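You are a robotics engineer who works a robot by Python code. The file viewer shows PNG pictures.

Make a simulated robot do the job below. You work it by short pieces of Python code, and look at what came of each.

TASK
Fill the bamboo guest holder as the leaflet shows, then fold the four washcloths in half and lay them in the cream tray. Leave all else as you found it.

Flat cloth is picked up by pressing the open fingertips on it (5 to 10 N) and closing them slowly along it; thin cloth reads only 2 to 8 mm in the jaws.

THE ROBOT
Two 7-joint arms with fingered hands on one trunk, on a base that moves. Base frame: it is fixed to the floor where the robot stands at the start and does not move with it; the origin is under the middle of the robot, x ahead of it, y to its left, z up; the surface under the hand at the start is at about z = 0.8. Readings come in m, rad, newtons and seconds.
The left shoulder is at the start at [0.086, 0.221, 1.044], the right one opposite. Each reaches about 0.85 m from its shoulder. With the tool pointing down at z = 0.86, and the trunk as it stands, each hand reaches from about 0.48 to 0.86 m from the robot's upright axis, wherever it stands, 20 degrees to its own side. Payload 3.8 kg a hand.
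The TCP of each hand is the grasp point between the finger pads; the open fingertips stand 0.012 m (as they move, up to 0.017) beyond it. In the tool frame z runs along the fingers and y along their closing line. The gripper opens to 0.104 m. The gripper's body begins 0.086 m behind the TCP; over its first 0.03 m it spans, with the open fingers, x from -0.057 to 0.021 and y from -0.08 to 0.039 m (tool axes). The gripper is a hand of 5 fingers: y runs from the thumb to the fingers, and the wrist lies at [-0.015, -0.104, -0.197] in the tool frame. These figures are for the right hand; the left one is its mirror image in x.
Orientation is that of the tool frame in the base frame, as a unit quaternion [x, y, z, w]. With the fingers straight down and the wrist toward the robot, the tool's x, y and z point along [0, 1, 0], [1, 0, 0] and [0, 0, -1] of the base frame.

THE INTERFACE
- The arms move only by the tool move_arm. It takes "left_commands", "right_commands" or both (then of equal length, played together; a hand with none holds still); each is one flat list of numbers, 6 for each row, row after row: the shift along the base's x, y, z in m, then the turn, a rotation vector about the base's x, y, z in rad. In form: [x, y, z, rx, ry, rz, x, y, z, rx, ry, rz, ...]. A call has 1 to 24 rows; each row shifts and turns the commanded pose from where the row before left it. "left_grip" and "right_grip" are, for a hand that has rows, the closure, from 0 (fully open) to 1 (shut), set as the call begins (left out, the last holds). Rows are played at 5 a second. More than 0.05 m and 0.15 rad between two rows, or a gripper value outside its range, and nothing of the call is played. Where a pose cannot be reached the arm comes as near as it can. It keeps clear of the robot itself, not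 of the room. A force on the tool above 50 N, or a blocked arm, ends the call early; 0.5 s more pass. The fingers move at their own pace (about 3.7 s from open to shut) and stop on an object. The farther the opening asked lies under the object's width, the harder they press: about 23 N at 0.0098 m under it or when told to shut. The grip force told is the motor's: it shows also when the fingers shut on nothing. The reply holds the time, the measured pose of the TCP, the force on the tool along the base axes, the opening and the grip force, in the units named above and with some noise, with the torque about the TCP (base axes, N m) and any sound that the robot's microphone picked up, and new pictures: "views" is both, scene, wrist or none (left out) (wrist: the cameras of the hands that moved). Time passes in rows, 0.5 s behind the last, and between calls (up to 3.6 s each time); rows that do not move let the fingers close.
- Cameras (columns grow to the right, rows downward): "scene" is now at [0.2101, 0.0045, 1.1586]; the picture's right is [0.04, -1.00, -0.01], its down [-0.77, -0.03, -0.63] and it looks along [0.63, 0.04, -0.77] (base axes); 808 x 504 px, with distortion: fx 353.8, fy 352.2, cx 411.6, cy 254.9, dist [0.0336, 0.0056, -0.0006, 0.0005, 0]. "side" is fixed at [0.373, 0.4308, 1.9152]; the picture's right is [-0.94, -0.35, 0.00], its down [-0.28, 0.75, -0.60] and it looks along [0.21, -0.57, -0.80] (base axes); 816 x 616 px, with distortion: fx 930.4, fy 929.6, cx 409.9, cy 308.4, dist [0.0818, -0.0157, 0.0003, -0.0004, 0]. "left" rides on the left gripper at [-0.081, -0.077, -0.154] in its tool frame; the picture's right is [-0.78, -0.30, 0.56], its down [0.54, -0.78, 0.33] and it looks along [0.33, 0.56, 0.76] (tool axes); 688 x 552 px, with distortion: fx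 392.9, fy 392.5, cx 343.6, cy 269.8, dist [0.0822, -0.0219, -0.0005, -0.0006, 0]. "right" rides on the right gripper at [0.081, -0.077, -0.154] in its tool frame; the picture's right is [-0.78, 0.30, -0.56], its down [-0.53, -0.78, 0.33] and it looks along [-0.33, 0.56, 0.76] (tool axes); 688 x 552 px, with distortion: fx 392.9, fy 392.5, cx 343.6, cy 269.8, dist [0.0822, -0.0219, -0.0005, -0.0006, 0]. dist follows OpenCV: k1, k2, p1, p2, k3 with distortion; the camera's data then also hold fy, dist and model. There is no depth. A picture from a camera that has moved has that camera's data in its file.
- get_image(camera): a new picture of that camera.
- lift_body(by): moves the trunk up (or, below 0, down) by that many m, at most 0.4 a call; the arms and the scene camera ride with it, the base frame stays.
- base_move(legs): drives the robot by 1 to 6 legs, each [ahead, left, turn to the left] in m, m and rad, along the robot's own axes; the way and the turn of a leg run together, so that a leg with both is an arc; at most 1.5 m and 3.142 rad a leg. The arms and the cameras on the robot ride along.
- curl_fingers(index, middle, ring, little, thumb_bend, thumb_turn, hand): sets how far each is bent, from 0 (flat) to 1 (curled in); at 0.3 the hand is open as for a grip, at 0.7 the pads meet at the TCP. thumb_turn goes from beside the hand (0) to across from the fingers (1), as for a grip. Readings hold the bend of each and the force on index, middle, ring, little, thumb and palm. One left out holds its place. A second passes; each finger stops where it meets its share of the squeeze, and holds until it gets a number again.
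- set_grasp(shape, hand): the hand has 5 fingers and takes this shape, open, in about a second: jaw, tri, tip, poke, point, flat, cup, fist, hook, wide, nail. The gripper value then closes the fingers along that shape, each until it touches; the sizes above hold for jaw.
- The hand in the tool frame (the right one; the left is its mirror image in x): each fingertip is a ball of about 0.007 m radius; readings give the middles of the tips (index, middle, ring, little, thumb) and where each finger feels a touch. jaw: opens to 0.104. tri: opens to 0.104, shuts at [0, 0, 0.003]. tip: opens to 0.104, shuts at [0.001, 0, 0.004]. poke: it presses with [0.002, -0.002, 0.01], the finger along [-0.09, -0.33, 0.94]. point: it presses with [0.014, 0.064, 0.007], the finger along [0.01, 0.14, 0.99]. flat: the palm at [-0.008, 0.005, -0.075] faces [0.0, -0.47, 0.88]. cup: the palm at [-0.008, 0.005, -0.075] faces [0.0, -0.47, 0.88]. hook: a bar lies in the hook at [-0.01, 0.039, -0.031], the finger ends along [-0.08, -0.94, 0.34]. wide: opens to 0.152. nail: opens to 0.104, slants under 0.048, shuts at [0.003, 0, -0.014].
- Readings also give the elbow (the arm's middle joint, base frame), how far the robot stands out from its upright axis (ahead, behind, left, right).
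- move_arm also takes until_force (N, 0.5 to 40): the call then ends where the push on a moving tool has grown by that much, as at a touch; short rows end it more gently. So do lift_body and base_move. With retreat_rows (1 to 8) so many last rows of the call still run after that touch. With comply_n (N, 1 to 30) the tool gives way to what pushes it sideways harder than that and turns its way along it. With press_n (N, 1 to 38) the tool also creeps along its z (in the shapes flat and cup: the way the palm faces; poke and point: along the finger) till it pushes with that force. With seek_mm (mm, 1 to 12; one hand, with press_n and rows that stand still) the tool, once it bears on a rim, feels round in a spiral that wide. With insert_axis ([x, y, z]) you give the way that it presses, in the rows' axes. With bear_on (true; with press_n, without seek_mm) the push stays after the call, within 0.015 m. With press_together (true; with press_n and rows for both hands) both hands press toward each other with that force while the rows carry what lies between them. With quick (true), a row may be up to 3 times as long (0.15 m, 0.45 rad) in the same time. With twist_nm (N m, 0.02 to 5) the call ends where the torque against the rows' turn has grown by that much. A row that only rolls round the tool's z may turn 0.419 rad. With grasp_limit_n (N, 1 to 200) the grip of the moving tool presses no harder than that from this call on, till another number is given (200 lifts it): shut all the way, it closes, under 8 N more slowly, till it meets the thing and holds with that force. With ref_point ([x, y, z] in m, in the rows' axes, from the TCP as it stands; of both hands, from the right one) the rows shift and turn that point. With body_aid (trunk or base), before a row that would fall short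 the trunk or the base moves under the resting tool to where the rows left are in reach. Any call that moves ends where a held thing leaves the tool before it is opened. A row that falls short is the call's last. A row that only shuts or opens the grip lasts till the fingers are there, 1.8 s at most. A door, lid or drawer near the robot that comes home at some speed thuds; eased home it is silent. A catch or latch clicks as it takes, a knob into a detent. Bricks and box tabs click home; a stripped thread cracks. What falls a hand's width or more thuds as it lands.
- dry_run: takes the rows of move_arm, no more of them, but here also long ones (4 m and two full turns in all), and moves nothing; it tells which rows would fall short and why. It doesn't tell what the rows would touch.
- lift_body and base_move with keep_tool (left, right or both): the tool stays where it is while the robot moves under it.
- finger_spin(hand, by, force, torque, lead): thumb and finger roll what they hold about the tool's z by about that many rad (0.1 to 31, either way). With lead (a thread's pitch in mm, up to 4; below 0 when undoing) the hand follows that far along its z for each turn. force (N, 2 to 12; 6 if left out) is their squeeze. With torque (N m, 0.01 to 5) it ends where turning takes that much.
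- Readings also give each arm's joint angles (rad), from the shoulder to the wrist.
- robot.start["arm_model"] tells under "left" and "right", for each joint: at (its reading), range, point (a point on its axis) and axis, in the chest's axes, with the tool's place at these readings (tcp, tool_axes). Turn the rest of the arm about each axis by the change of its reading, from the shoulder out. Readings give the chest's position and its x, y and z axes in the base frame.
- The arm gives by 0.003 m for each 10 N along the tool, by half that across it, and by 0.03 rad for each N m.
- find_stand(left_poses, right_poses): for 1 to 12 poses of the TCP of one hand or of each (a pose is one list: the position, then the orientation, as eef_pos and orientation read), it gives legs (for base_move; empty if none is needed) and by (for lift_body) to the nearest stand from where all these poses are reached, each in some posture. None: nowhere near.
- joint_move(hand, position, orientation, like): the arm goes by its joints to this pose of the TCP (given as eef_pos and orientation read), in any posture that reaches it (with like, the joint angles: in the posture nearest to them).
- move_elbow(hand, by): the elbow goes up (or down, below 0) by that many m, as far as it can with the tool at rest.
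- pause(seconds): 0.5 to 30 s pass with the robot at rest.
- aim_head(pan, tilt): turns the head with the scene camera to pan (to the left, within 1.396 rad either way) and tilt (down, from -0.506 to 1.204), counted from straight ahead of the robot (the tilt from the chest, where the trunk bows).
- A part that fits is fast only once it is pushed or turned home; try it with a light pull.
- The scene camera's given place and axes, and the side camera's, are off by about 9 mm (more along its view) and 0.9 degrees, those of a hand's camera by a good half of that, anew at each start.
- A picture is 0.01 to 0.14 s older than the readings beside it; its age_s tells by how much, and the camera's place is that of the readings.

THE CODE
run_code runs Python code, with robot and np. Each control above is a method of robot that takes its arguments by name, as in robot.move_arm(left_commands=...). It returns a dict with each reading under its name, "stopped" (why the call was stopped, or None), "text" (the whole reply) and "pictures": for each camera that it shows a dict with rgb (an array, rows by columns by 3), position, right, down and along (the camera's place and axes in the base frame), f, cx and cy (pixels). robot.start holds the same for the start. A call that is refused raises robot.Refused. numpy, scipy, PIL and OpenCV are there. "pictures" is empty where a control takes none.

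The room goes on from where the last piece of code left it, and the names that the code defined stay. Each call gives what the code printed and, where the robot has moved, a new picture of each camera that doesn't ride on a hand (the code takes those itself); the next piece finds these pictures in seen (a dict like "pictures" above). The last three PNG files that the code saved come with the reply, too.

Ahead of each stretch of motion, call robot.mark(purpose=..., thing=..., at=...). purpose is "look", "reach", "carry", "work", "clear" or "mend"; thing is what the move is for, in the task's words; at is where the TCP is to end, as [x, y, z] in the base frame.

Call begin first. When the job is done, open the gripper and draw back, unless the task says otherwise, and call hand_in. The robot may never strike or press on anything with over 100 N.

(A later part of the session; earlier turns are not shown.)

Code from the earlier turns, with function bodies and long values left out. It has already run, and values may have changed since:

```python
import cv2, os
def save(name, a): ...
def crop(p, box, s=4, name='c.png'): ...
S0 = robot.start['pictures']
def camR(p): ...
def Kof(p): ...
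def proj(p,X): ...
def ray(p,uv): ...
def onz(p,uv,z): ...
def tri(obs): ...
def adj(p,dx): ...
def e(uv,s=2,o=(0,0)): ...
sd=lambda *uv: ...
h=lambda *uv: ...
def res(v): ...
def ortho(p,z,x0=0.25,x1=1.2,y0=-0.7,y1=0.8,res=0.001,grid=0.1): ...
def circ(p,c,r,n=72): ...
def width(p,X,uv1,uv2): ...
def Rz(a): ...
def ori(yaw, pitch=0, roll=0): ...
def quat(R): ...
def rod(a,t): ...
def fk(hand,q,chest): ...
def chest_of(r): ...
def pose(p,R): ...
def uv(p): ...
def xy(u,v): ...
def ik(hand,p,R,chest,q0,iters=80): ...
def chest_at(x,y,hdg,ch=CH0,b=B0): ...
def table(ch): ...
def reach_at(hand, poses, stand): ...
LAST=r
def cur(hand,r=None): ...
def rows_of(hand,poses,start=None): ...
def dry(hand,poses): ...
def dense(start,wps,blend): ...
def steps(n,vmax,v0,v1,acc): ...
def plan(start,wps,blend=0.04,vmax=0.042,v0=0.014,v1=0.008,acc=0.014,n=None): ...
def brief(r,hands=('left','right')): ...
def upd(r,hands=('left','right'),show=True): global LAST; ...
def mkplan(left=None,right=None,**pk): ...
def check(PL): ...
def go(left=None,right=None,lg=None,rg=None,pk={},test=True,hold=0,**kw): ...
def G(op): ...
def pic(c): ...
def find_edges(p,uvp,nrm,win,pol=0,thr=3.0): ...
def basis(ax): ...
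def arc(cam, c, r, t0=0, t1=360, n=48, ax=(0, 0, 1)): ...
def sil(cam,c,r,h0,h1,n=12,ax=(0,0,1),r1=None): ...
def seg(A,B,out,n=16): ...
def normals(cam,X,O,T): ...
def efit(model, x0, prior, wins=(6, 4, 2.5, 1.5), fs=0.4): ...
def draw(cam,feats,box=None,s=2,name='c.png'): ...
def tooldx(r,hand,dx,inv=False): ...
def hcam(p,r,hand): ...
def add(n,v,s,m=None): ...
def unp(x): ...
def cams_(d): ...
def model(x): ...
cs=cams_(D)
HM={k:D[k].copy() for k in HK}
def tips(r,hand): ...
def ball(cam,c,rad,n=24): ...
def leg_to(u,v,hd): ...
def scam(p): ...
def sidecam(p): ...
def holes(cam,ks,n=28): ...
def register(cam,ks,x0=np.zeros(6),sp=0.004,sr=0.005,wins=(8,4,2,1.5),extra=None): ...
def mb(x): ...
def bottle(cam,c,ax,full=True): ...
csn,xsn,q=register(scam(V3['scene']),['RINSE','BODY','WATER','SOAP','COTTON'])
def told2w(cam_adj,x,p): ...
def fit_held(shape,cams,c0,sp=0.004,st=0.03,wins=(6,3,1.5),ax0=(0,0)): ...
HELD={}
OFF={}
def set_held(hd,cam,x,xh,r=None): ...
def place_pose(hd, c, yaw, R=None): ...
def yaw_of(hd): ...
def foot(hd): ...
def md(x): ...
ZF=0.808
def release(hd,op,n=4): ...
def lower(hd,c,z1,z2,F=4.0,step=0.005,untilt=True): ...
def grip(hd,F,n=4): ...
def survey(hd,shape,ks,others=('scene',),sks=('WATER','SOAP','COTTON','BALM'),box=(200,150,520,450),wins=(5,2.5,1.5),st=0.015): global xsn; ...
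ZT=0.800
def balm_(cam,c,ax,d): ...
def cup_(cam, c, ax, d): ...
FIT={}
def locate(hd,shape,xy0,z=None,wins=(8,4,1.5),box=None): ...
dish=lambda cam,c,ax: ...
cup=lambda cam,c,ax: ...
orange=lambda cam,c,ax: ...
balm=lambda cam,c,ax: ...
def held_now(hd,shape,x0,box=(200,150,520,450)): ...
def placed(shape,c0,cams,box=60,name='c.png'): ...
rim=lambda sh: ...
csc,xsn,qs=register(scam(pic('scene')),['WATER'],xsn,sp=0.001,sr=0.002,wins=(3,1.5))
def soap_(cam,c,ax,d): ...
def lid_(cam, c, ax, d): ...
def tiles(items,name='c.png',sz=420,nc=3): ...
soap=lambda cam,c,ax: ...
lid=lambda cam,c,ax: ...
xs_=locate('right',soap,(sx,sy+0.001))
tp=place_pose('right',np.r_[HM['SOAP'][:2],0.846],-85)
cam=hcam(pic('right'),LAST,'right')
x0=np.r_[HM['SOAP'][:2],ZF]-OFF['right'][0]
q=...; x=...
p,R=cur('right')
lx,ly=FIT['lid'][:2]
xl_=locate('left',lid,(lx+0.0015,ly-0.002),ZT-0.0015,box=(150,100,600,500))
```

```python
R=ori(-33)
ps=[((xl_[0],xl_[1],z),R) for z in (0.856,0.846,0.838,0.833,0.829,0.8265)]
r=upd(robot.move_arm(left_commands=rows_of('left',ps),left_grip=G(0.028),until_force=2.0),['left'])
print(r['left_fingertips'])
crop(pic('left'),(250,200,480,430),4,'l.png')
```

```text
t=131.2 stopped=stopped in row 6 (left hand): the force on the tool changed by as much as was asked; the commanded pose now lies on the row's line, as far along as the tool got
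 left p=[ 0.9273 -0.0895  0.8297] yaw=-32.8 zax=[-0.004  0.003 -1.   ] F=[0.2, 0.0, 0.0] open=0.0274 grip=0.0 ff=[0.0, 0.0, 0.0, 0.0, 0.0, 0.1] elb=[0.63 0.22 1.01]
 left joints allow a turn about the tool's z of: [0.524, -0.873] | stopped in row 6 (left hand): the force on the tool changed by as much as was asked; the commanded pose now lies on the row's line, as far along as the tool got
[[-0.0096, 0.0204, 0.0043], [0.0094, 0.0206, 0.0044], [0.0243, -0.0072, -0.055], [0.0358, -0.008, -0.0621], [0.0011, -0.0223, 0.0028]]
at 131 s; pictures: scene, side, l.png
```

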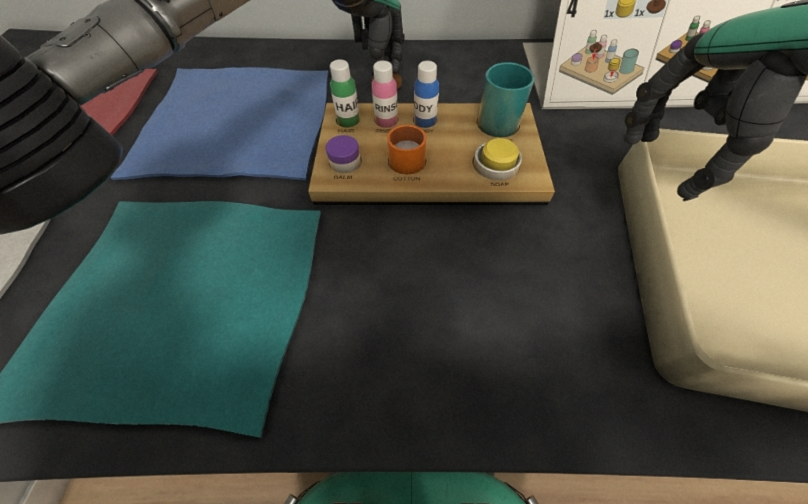

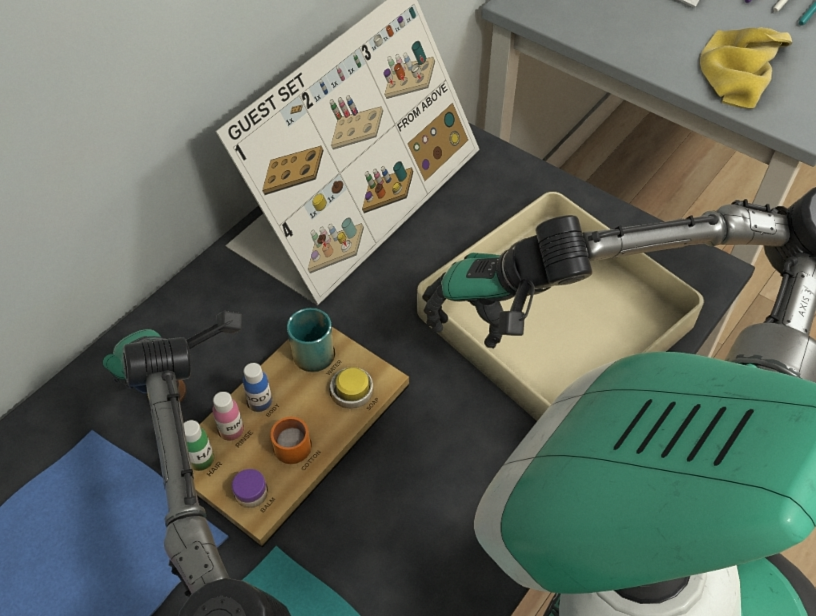

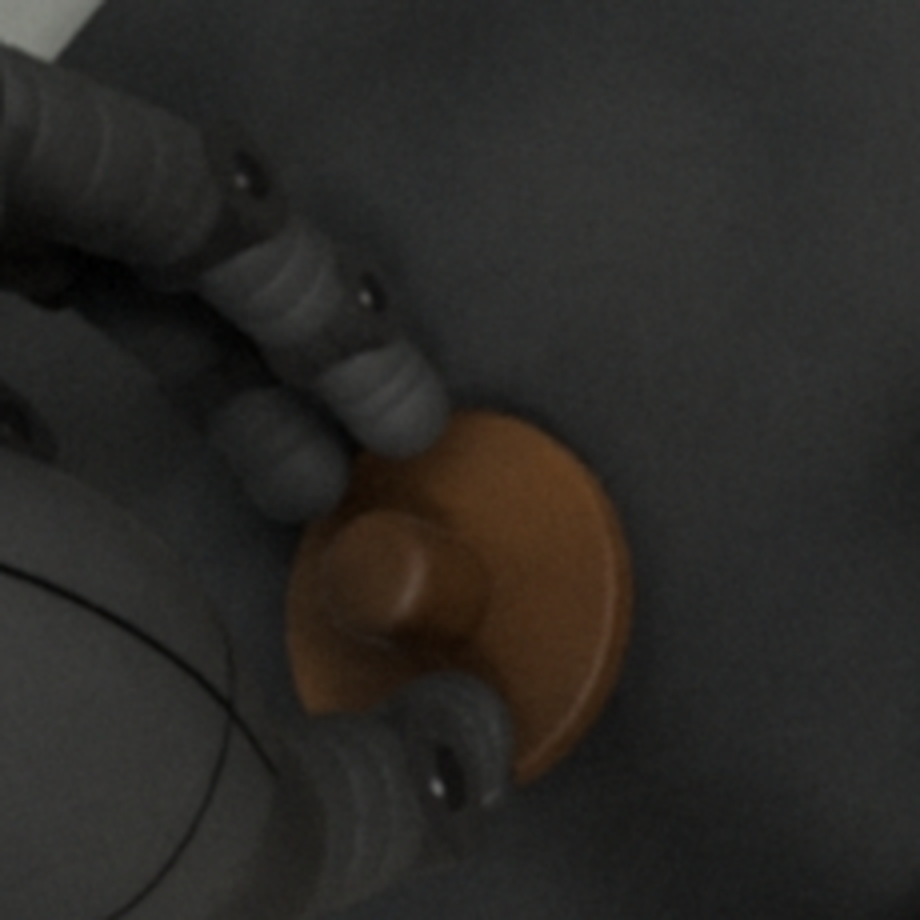

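```python
r=upd(robot.move_arm(left_commands=[0,0,-0.001,0,0,0]+[0.]*6*4,left_grip=1.0,grasp_limit_n=8),['left']); print(r['left_fingertips'])
xh=held_now('left',lid,xl_,box=(250,200,480,430))
```

```text
t=132.7 stopped=None
 left p=[ 0.9278 -0.0898  0.8294] yaw=-32.8 zax=[-0.004  0.003 -1.   ] F=[0.9, 0.2, 2.6] open=0.0158 grip=8.2 ff=[2.3, 0.7, 0.0, 0.0, 2.8, 0.0] elb=[0.62 0.22 1.01]
 left joints allow a turn about the tool's z of: [0.524, -0.873]
[[-0.0087, 0.0188, 0.0044], [0.009, 0.0075, 0.0035], [0.0243, -0.0072, -0.055], [0.037, -0.008, -0.0624], [0.0002, -0.0188, 0.0031]]
held [ 0.9261 -0.0885  0.8003  0.0037  0.0004] (29, 0.36) rel [-0.0017  0.0013 -0.0291]
at 133 s; pictures: scene, side, l.png
```

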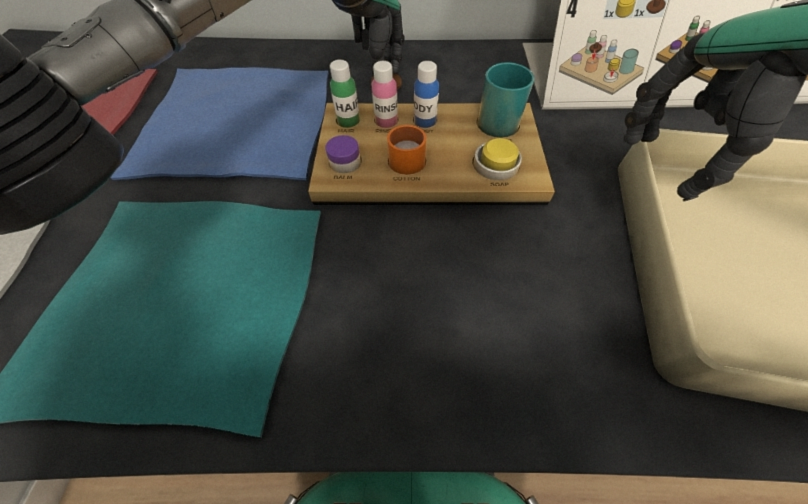

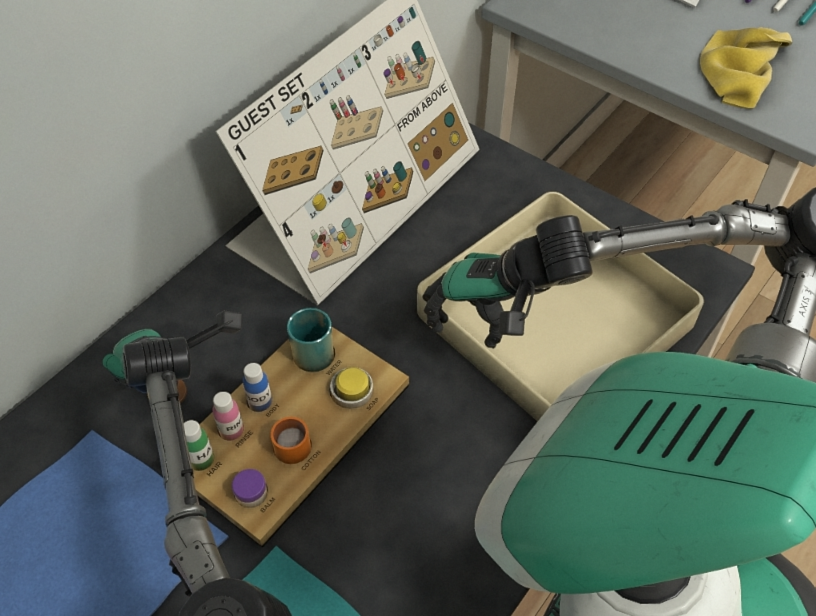

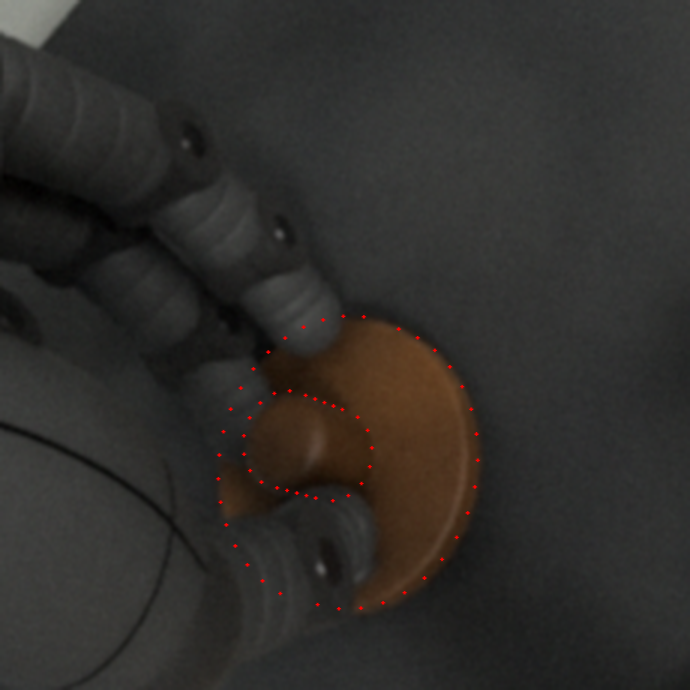

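```python
r=upd(robot.move_arm(left_commands=[-0.0005,0.0005,0.0018,0,0,0]+[0.]*6*5,left_grip=1.0,grasp_limit_n=10),['left']); print(r['left_fingertips'])
xh=held_now('left',lid,xh[:3],box=(250,200,480,430))
```

```text
t=134.1 stopped=None
 left p=[ 0.927  -0.0882  0.8298] yaw=-32.8 zax=[-0.004  0.003 -1.   ] F=[0.6, -0.4, 0.2] open=0.0078 grip=10.2 ff=[6.1, 1.6, 0.0, 0.0, 6.7, 0.1] elb=[0.62 0.22 1.01]
 left joints allow a turn about the tool's z of: [0.524, -0.873]
[[-0.0086, 0.0152, 0.0033], [0.0082, -0.0001, 0.0023], [0.0247, -0.0053, -0.0657], [0.0365, -0.0048, -0.0693], [0.0006, -0.0096, 0.0015]]
held [ 0.9265 -0.0895  0.7999 -0.0002  0.0033] (13, 0.4) rel [-0.0005 -0.0013 -0.0299]
at 134 s; pictures: scene, side, l.png
```

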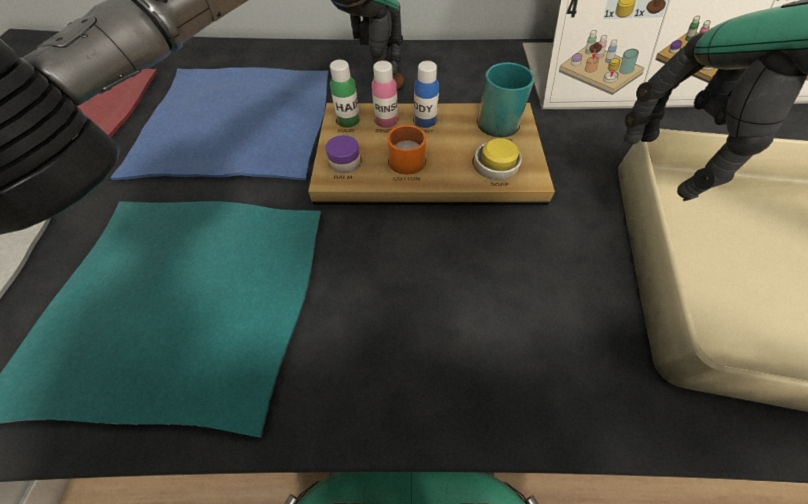

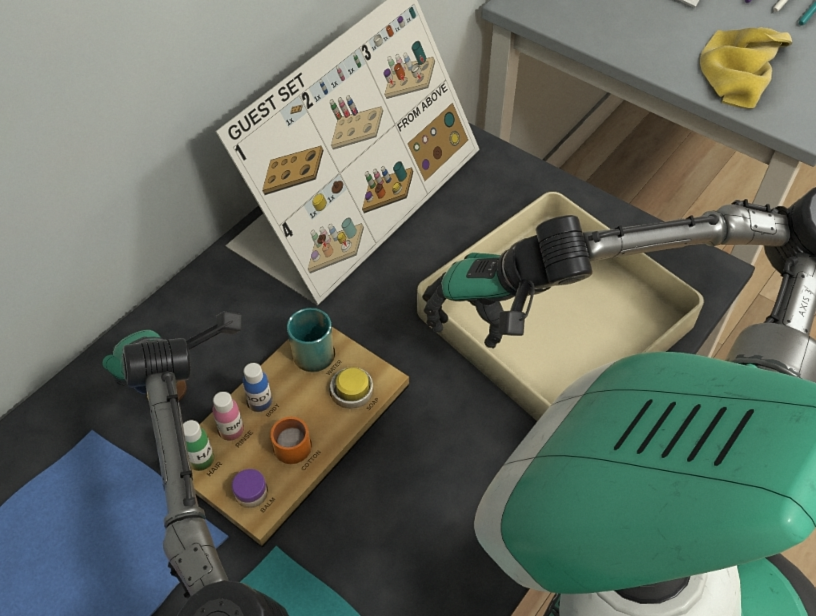

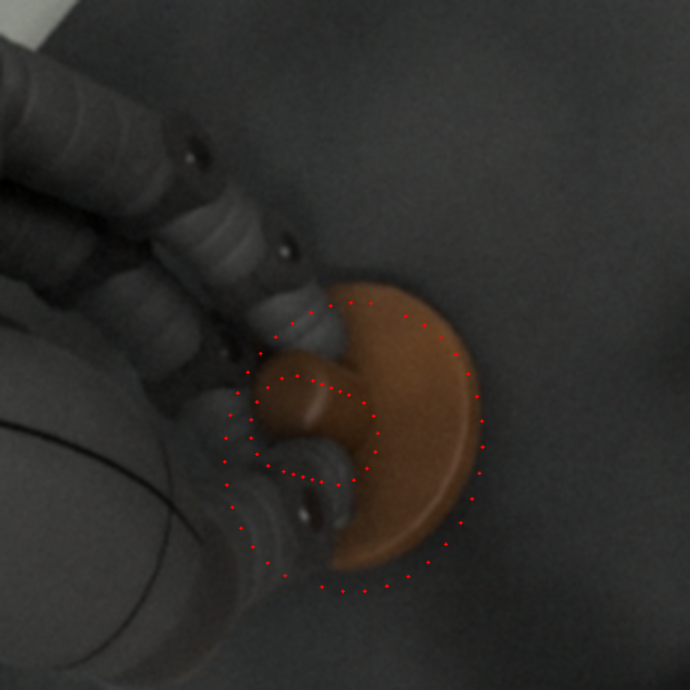

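```python
p,R=cur('left'); x0=np.r_[(p+R@[-0.004,0.003,0])[:2],0.8003]
xh=held_now('left',lid,x0,box=(250,200,480,430))
robot.mark(purpose='carry',thing='lid of the cotton jar',at=[0.725,-0.062,0.883])
r=go(left=[(p+[0,0,0.045],R)],pk=dict(vmax=0.015,v0=0.005,v1=0.01,acc=0.005))
print(r['left_fingertips'])
cam=hcam(pic('left'),LAST,'left')
xh,q=fit_held(lid,[cam],xh[:3]+cur('left')[0]-p,sp=0.003,st=0.08,wins=(6,3,1.5)); print(xh,q,xh[:3]-cur('left')[0])
_=draw(cam,[f[1] for f in lid(cam,xh[:3],[xh[3],xh[4],1])],(250,200,480,430),4,'l.png')
```

```text
held [ 0.9285 -0.0926  0.8008  0.0011 -0.0117] (39, 0.25) rel [ 0.0015 -0.0044 -0.029 ]
t=135.6 stopped=None
 left p=[ 0.9268 -0.0889  0.8747] yaw=-32.8 zax=[-0.004  0.003 -1.   ] F=[0.2, -0.2, -0.2] open=0.0075 grip=10.1 ff=[6.3, 0.0, 0.0, 0.1, 7.2, 0.1] elb=[0.63 0.22 1.03]
 left joints allow a turn about the tool's z of: [0.524, -0.873]
[[-0.0086, 0.0152, 0.0033], [0.0093, -0.0001, 0.001], [0.0251, -0.004, -0.0653], [0.0373, -0.0053, -0.0706], [0.0006, -0.0096, 0.0015]]
[ 0.9282 -0.0925  0.8454 -0.0047 -0.0609] (38, 0.21) [ 0.0014 -0.0036 -0.0293]
at 136 s; pictures: scene, side, l.png
```

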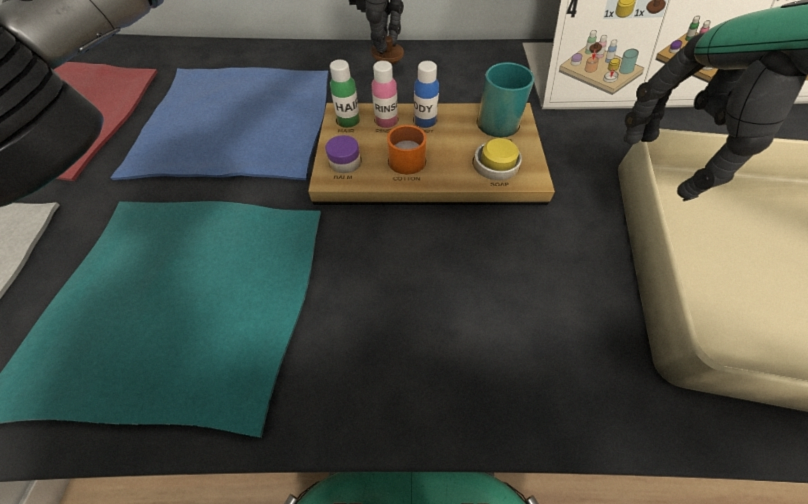

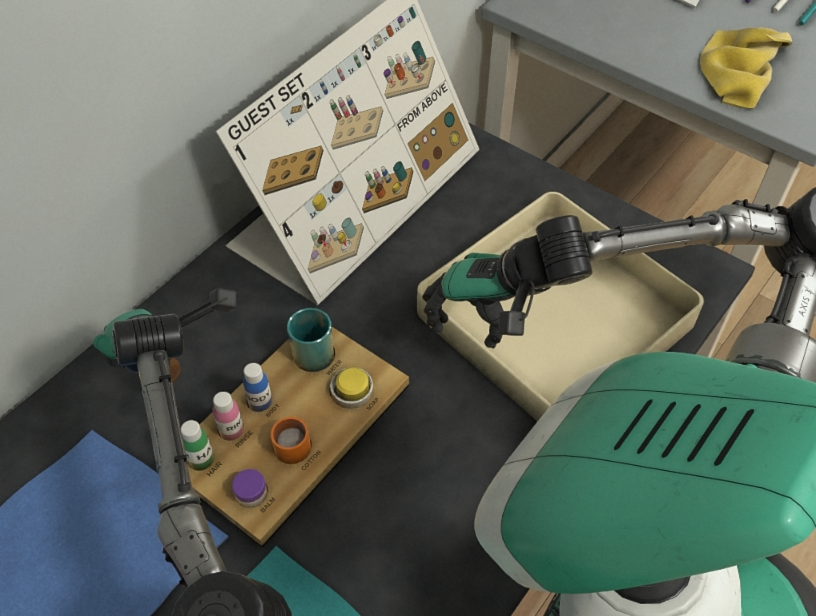

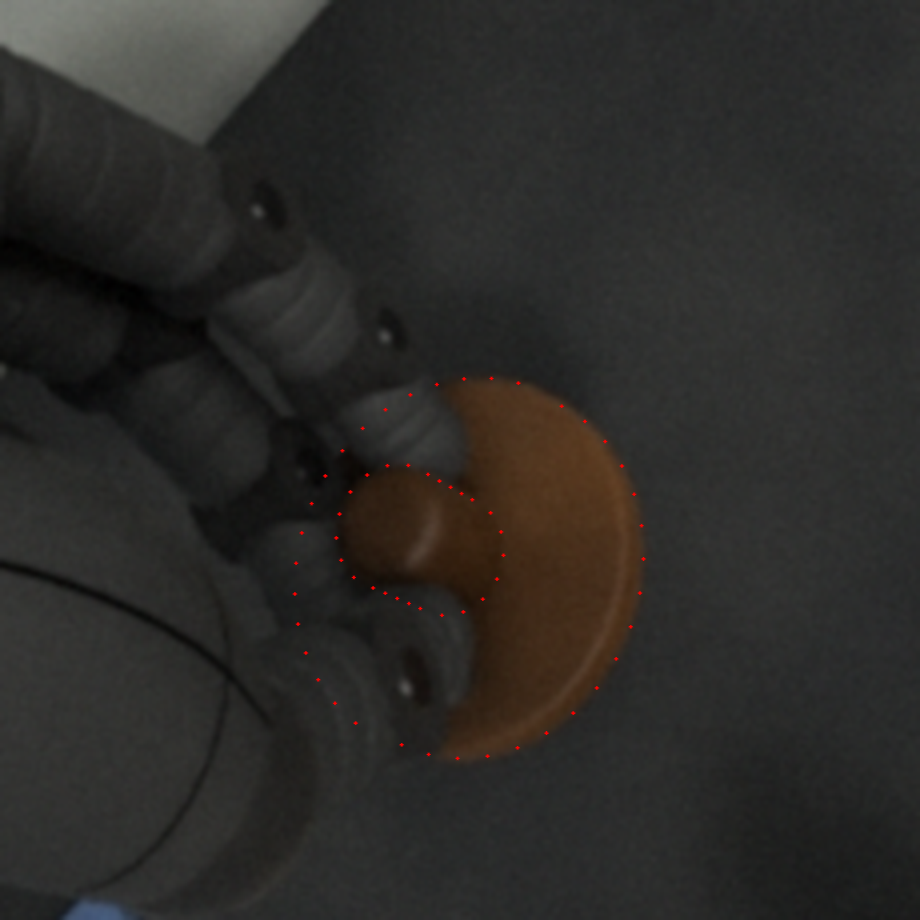

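```python
xh[3:]*=0.5
off=OFF['left']; set_held('left',cam,np.zeros(6),xh); OFF['left']=off
ZJ=ZF+FIT['orange'][2]
p,R=cur('left'); tp=place_pose('left',np.r_[HM['COTTON'][:2],ZJ+0.010],-35)
r=go(left=[((0.912,-0.086,0.955),R),(np.r_[tp[0][:2],0.958],tp[1]),tp],pk=dict(blend=[0.035,0.03],v1=0.005,v0=0.012,vmax=0.035))
cam=hcam(pic('left'),LAST,'left'); sc_=adj(scam(pic('scene')),xsn); sd_=sidecam(pic('side'))
jar=lambda cam,c:[(cam,arc(cam,c+np.array([0,0,FIT['orange'][2]]),0.0208,-70,70,14),1),(cam,sil(cam,c,0.024,0.022,0.048,8),0),(cam,arc(cam,c+np.array([0,0,0.0171]),0.0246,-75,75,14),0)]
x0=np.r_[HM['COTTON'][:2],ZF]-OFF['left'][0]
xj,q=efit(lambda x:jar(cam,x),x0,lambda x:(x-x0)/np.array([.003,.003,.001]),wins=(4,2,1.5)); print('jar told',xj,q)
p,R=cur('left'); a=R@HELD['left'][1]
xh,q=fit_held(lid,[cam],p+R@HELD['left'][0],sp=0.003,st=0.04,wins=(5,2.5,1.5),ax0=a[:2]/a[2]); print('lid told',xh,q,xh[:3]-xj)
_=draw(cam,[f[1] for f in lid(cam,xh[:3],[xh[3],xh[4],1])+jar(cam,xj)],(250,200,520,470),4,'l.png')
u=proj(sc_,np.r_[HM['COTTON'][:2],ZJ])[0].round(); crop(sc_,(int(u[0])-50,int(u[1])-50,int(u[0])+50,int(u[1])+40),9,'c.png')
```

```text
t=138.5 stopped=None
 left p=[ 0.7237 -0.0602  0.9003] yaw=-35.0 zax=[-0.01  -0.032 -0.999] F=[0.2, 0.0, 0.0] open=0.0050 grip=7.3 ff=[5.2, 0.8, 0.0, 0.1, 5.7, 0.0] elb=[0.62 0.34 1.02]
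 left joints allow a turn about the tool's z of: [2.618, -2.618]
jar told [ 0.7237 -0.0648  0.8069] (44, 0.33)
lid told [ 0.7239 -0.0658  0.8712 -0.0258  0.0126] (27, 0.38) [ 0.0002 -0.001   0.0643]
at 138 s; pictures: scene, side, l.png, c.png
```

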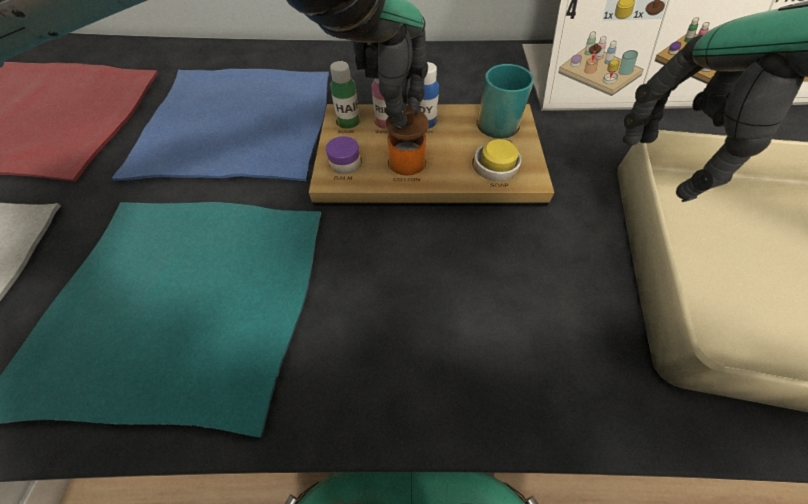

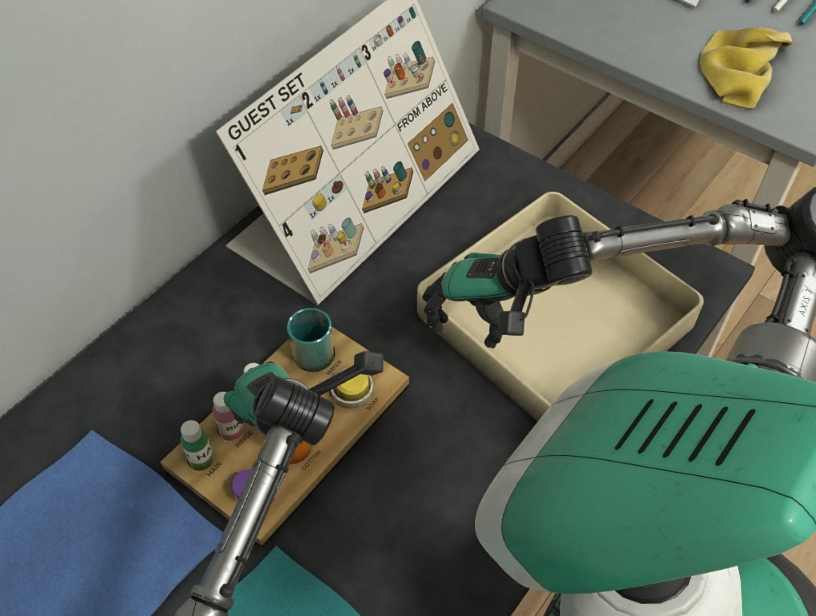

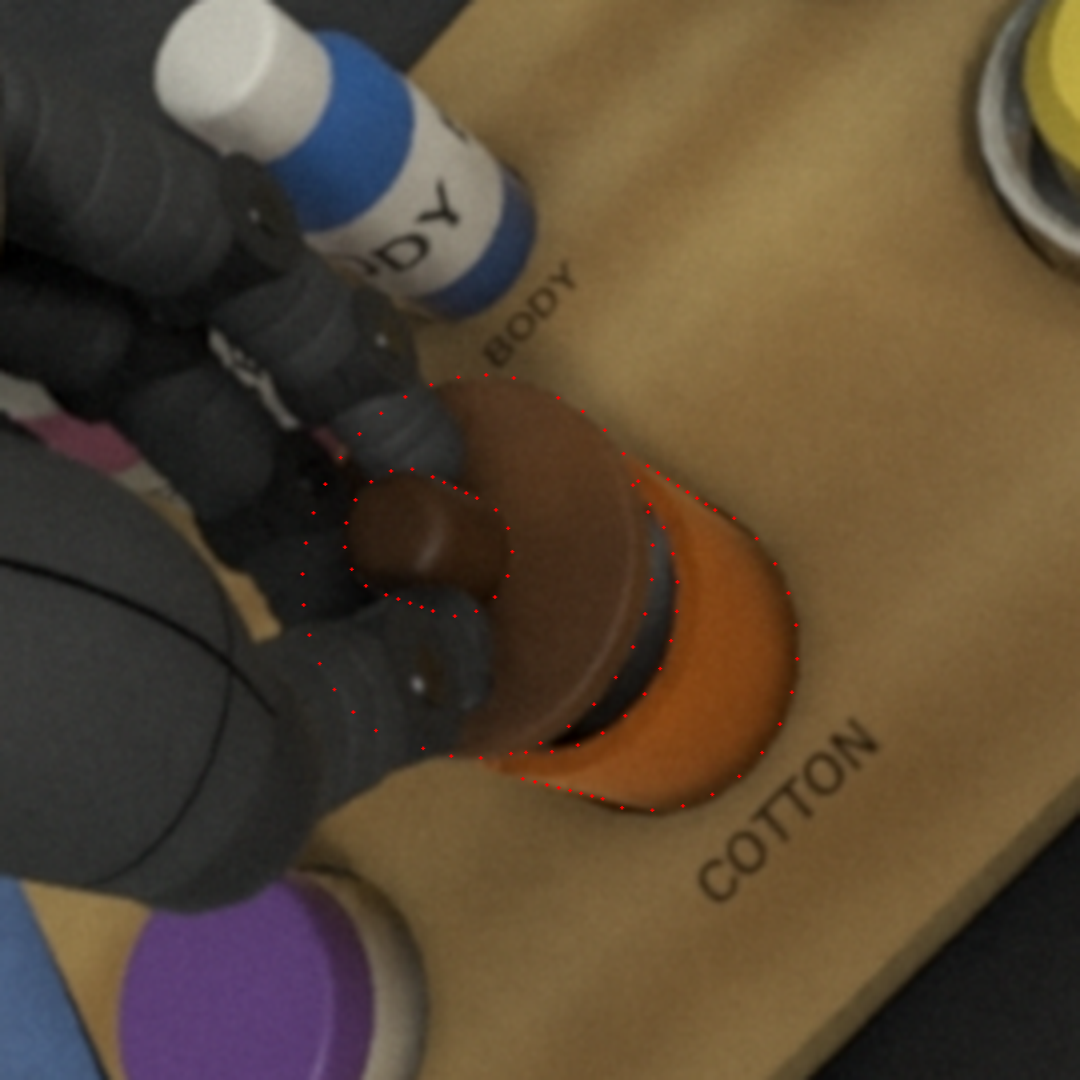

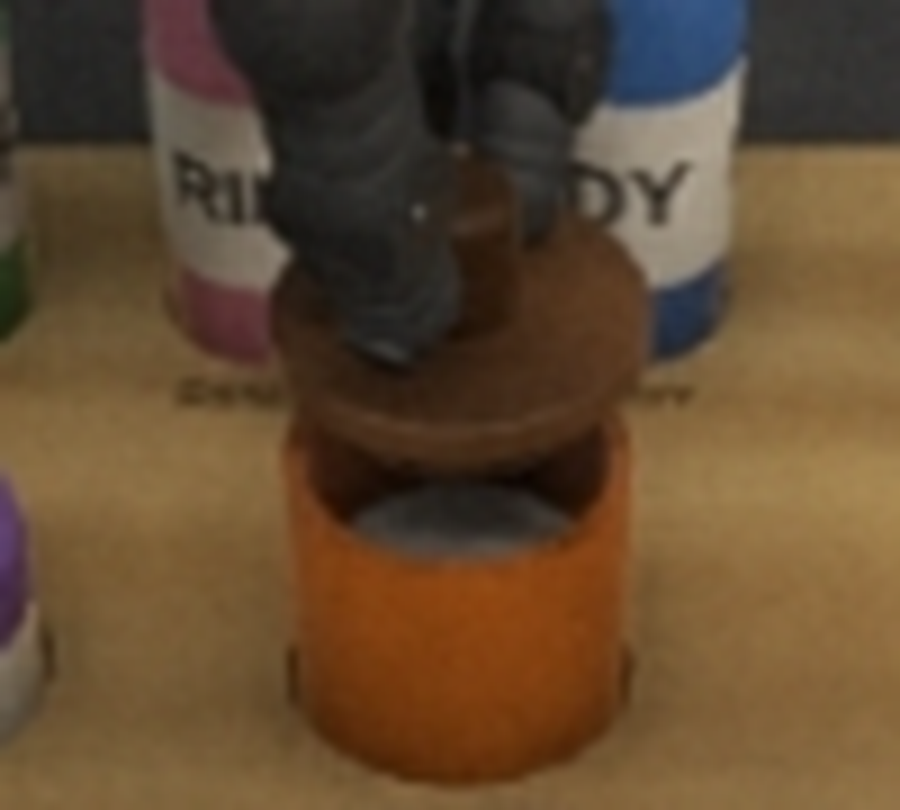

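```python
p,R=cur('left'); d=np.r_[(xj[:2]-xh[:2])*0.8,0]
ps=[(p+d-[0,0,z],R) for z in (0.004,0.008,0.012,0.0155,0.019,0.022)]
r=upd(robot.move_arm(left_commands=rows_of('left',ps),until_force=3.0),['left']); print('sunk',p[2]-cur('left')[0][2])
sc_=adj(scam(pic('scene')),xsn); crop(sc_,(int(u[0])-50,int(u[1])-50,int(u[0])+50,int(u[1])+40),9,'c.png'); crop(pic('left'),(250,200,520,470),3,'l.png')
```

```text
t=140.4 stopped=stopped in row 6 (left hand): the force on the tool changed by as much as was asked; the commanded pose now lies on the row's line, as far along as the tool got
 left p=[ 0.7229 -0.0595  0.8815] yaw=-35.0 zax=[-0.009 -0.034 -0.999] F=[0.4, -0.1, 1.5] open=0.0030 grip=10.4 ff=[8.9, 0.0, 0.0, 0.0, 9.3, 0.0] elb=[0.62 0.34 1.01]
 left joints allow a turn about the tool's z of: [3.142, -2.618] | stopped in row 6 (left hand): the force on the tool changed by as much as was asked; the commanded pose now lies on the row's line, as far along as the tool got
sunk 0.01880000000000004
at 140 s; pictures: scene, side, c.png, l.png
```

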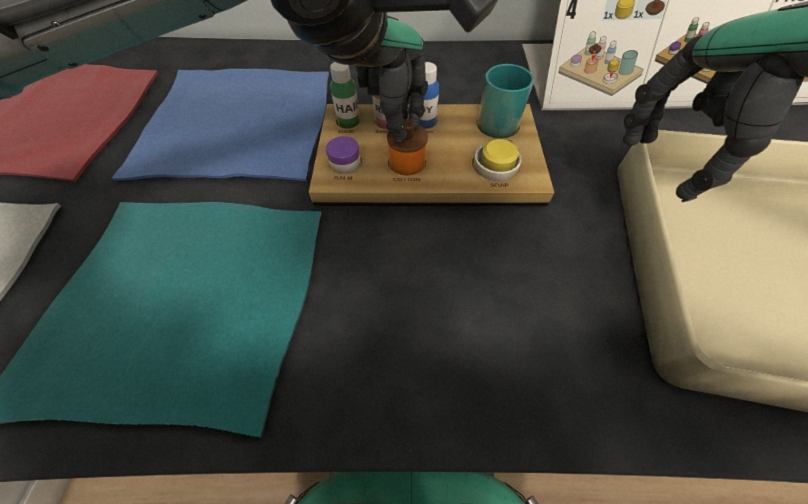

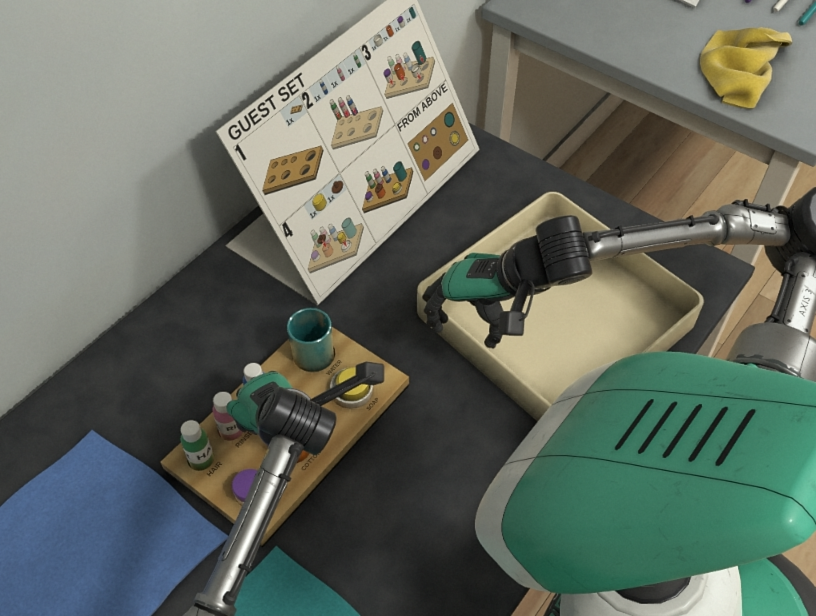

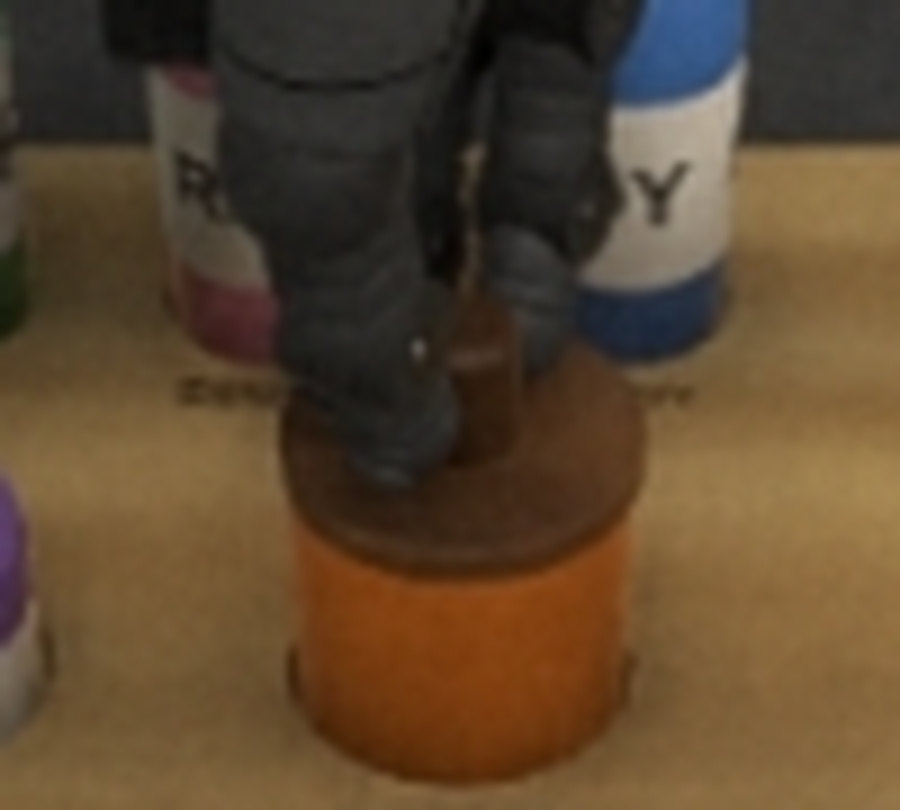

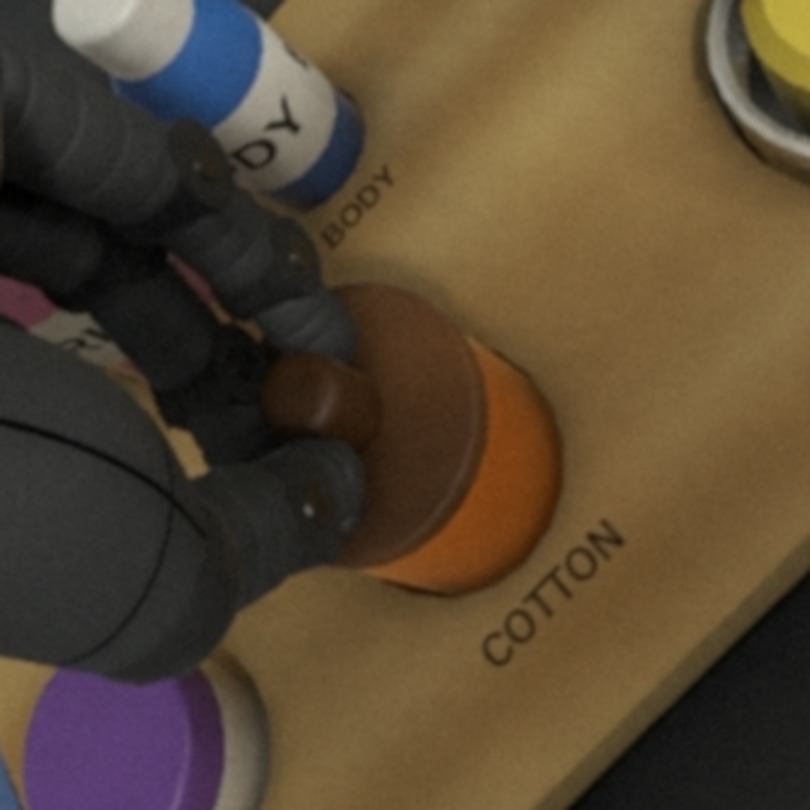

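```python
robot.mark(purpose='clear',thing='lid of the cotton jar',at=[0.72,-0.055,0.94])
r=upd(robot.move_arm(left_commands=[0,0,0.0005,0,0,0]+[0.]*6*2,left_grip=G(0.032)),['left'])
def T3(u,v,z): return np.r_[xy(u,v),z]
def ortho_t(p,z,u0=0.3,u1=1.1,v0=-0.55,v1=0.9,res=0.001,grid=0.05,pts=None):
    us=np.arange(u1,u0,-res); vs=np.arange(v1,v0,-res); U,V=np.meshgrid(us,vs,indexing='ij')
    XY=xy(U.ravel(),V.ravel()); W=np.c_[XY[0],XY[1],np.full(U.size,z)]
    c=(W-p['position'])@camR(p); q=proj(p,W); q[(c[:,2]<0.02)|(np.hypot(c[:,0],c[:,1])/np.maximum(c[:,2],1e-6)>1.6)]=-10
    im=cv2.remap(p['rgb'],q[:,0].reshape(U.shape).astype('f4'),q[:,1].reshape(U.shape).astype('f4'),cv2.INTER_CUBIC)
    if grid:
        ov=im.copy(); tx=[]
        for x in np.arange(np.ceil(u0/grid)*grid,u1,grid):
            k=int(round((u1-x)/res)); cv2.line(ov,(0,k),(im.shape[1],k),(255,255,255),1); tx.append(('%.2f'%x,(2,k-2)))
        for y in np.arange(np.ceil(v0/grid)*grid,v1,grid):
            k=int(round((v1-y)/res)); cv2.line(ov,(k,0),(k,im.shape[0]),(255,255,255),1); tx.append(('%.2f'%y,(k+2,12)))
        im=cv2.addWeighted(im,0.85,ov,0.15,0)
        for t,o in tx: cv2.putText(im,t,o,0,0.4,(255,255,0),1)
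    for a in (pts or []): cv2.circle(im,(int((v1-a[1])/res),int((u1-a[0])/res)),3,(255,0,0),-1)
    return im
save('o1.png',ortho_t(cs[2],0.805,v0=0.2,v1=0.9,res=0.0008))
save('o2.png',ortho_t(csn,0.805,v0=0.2,v1=0.9,res=0.0008))
pside=sidecam(S0['side']); save('o3.png',ortho_t(cs[0],0.855,u0=0.3,u1=0.8,v0=-0.5,v1=0.0,res=0.0006))
```

```text
t=142.3 stopped=None
 left p=[ 0.723  -0.0595  0.8814] yaw=-35.0 zax=[-0.01  -0.032 -0.999] F=[0.0, -0.2, 0.5] open=0.0334 grip=0.0 ff=[0.0, 0.1, 0.0, 0.0, 0.1, 0.1] elb=[0.62 0.34 1.01]
 left joints allow a turn about the tool's z of: [3.142, -2.618]
at 142 s; pictures: scene, side, o1.png, o2.png, o3.png
```

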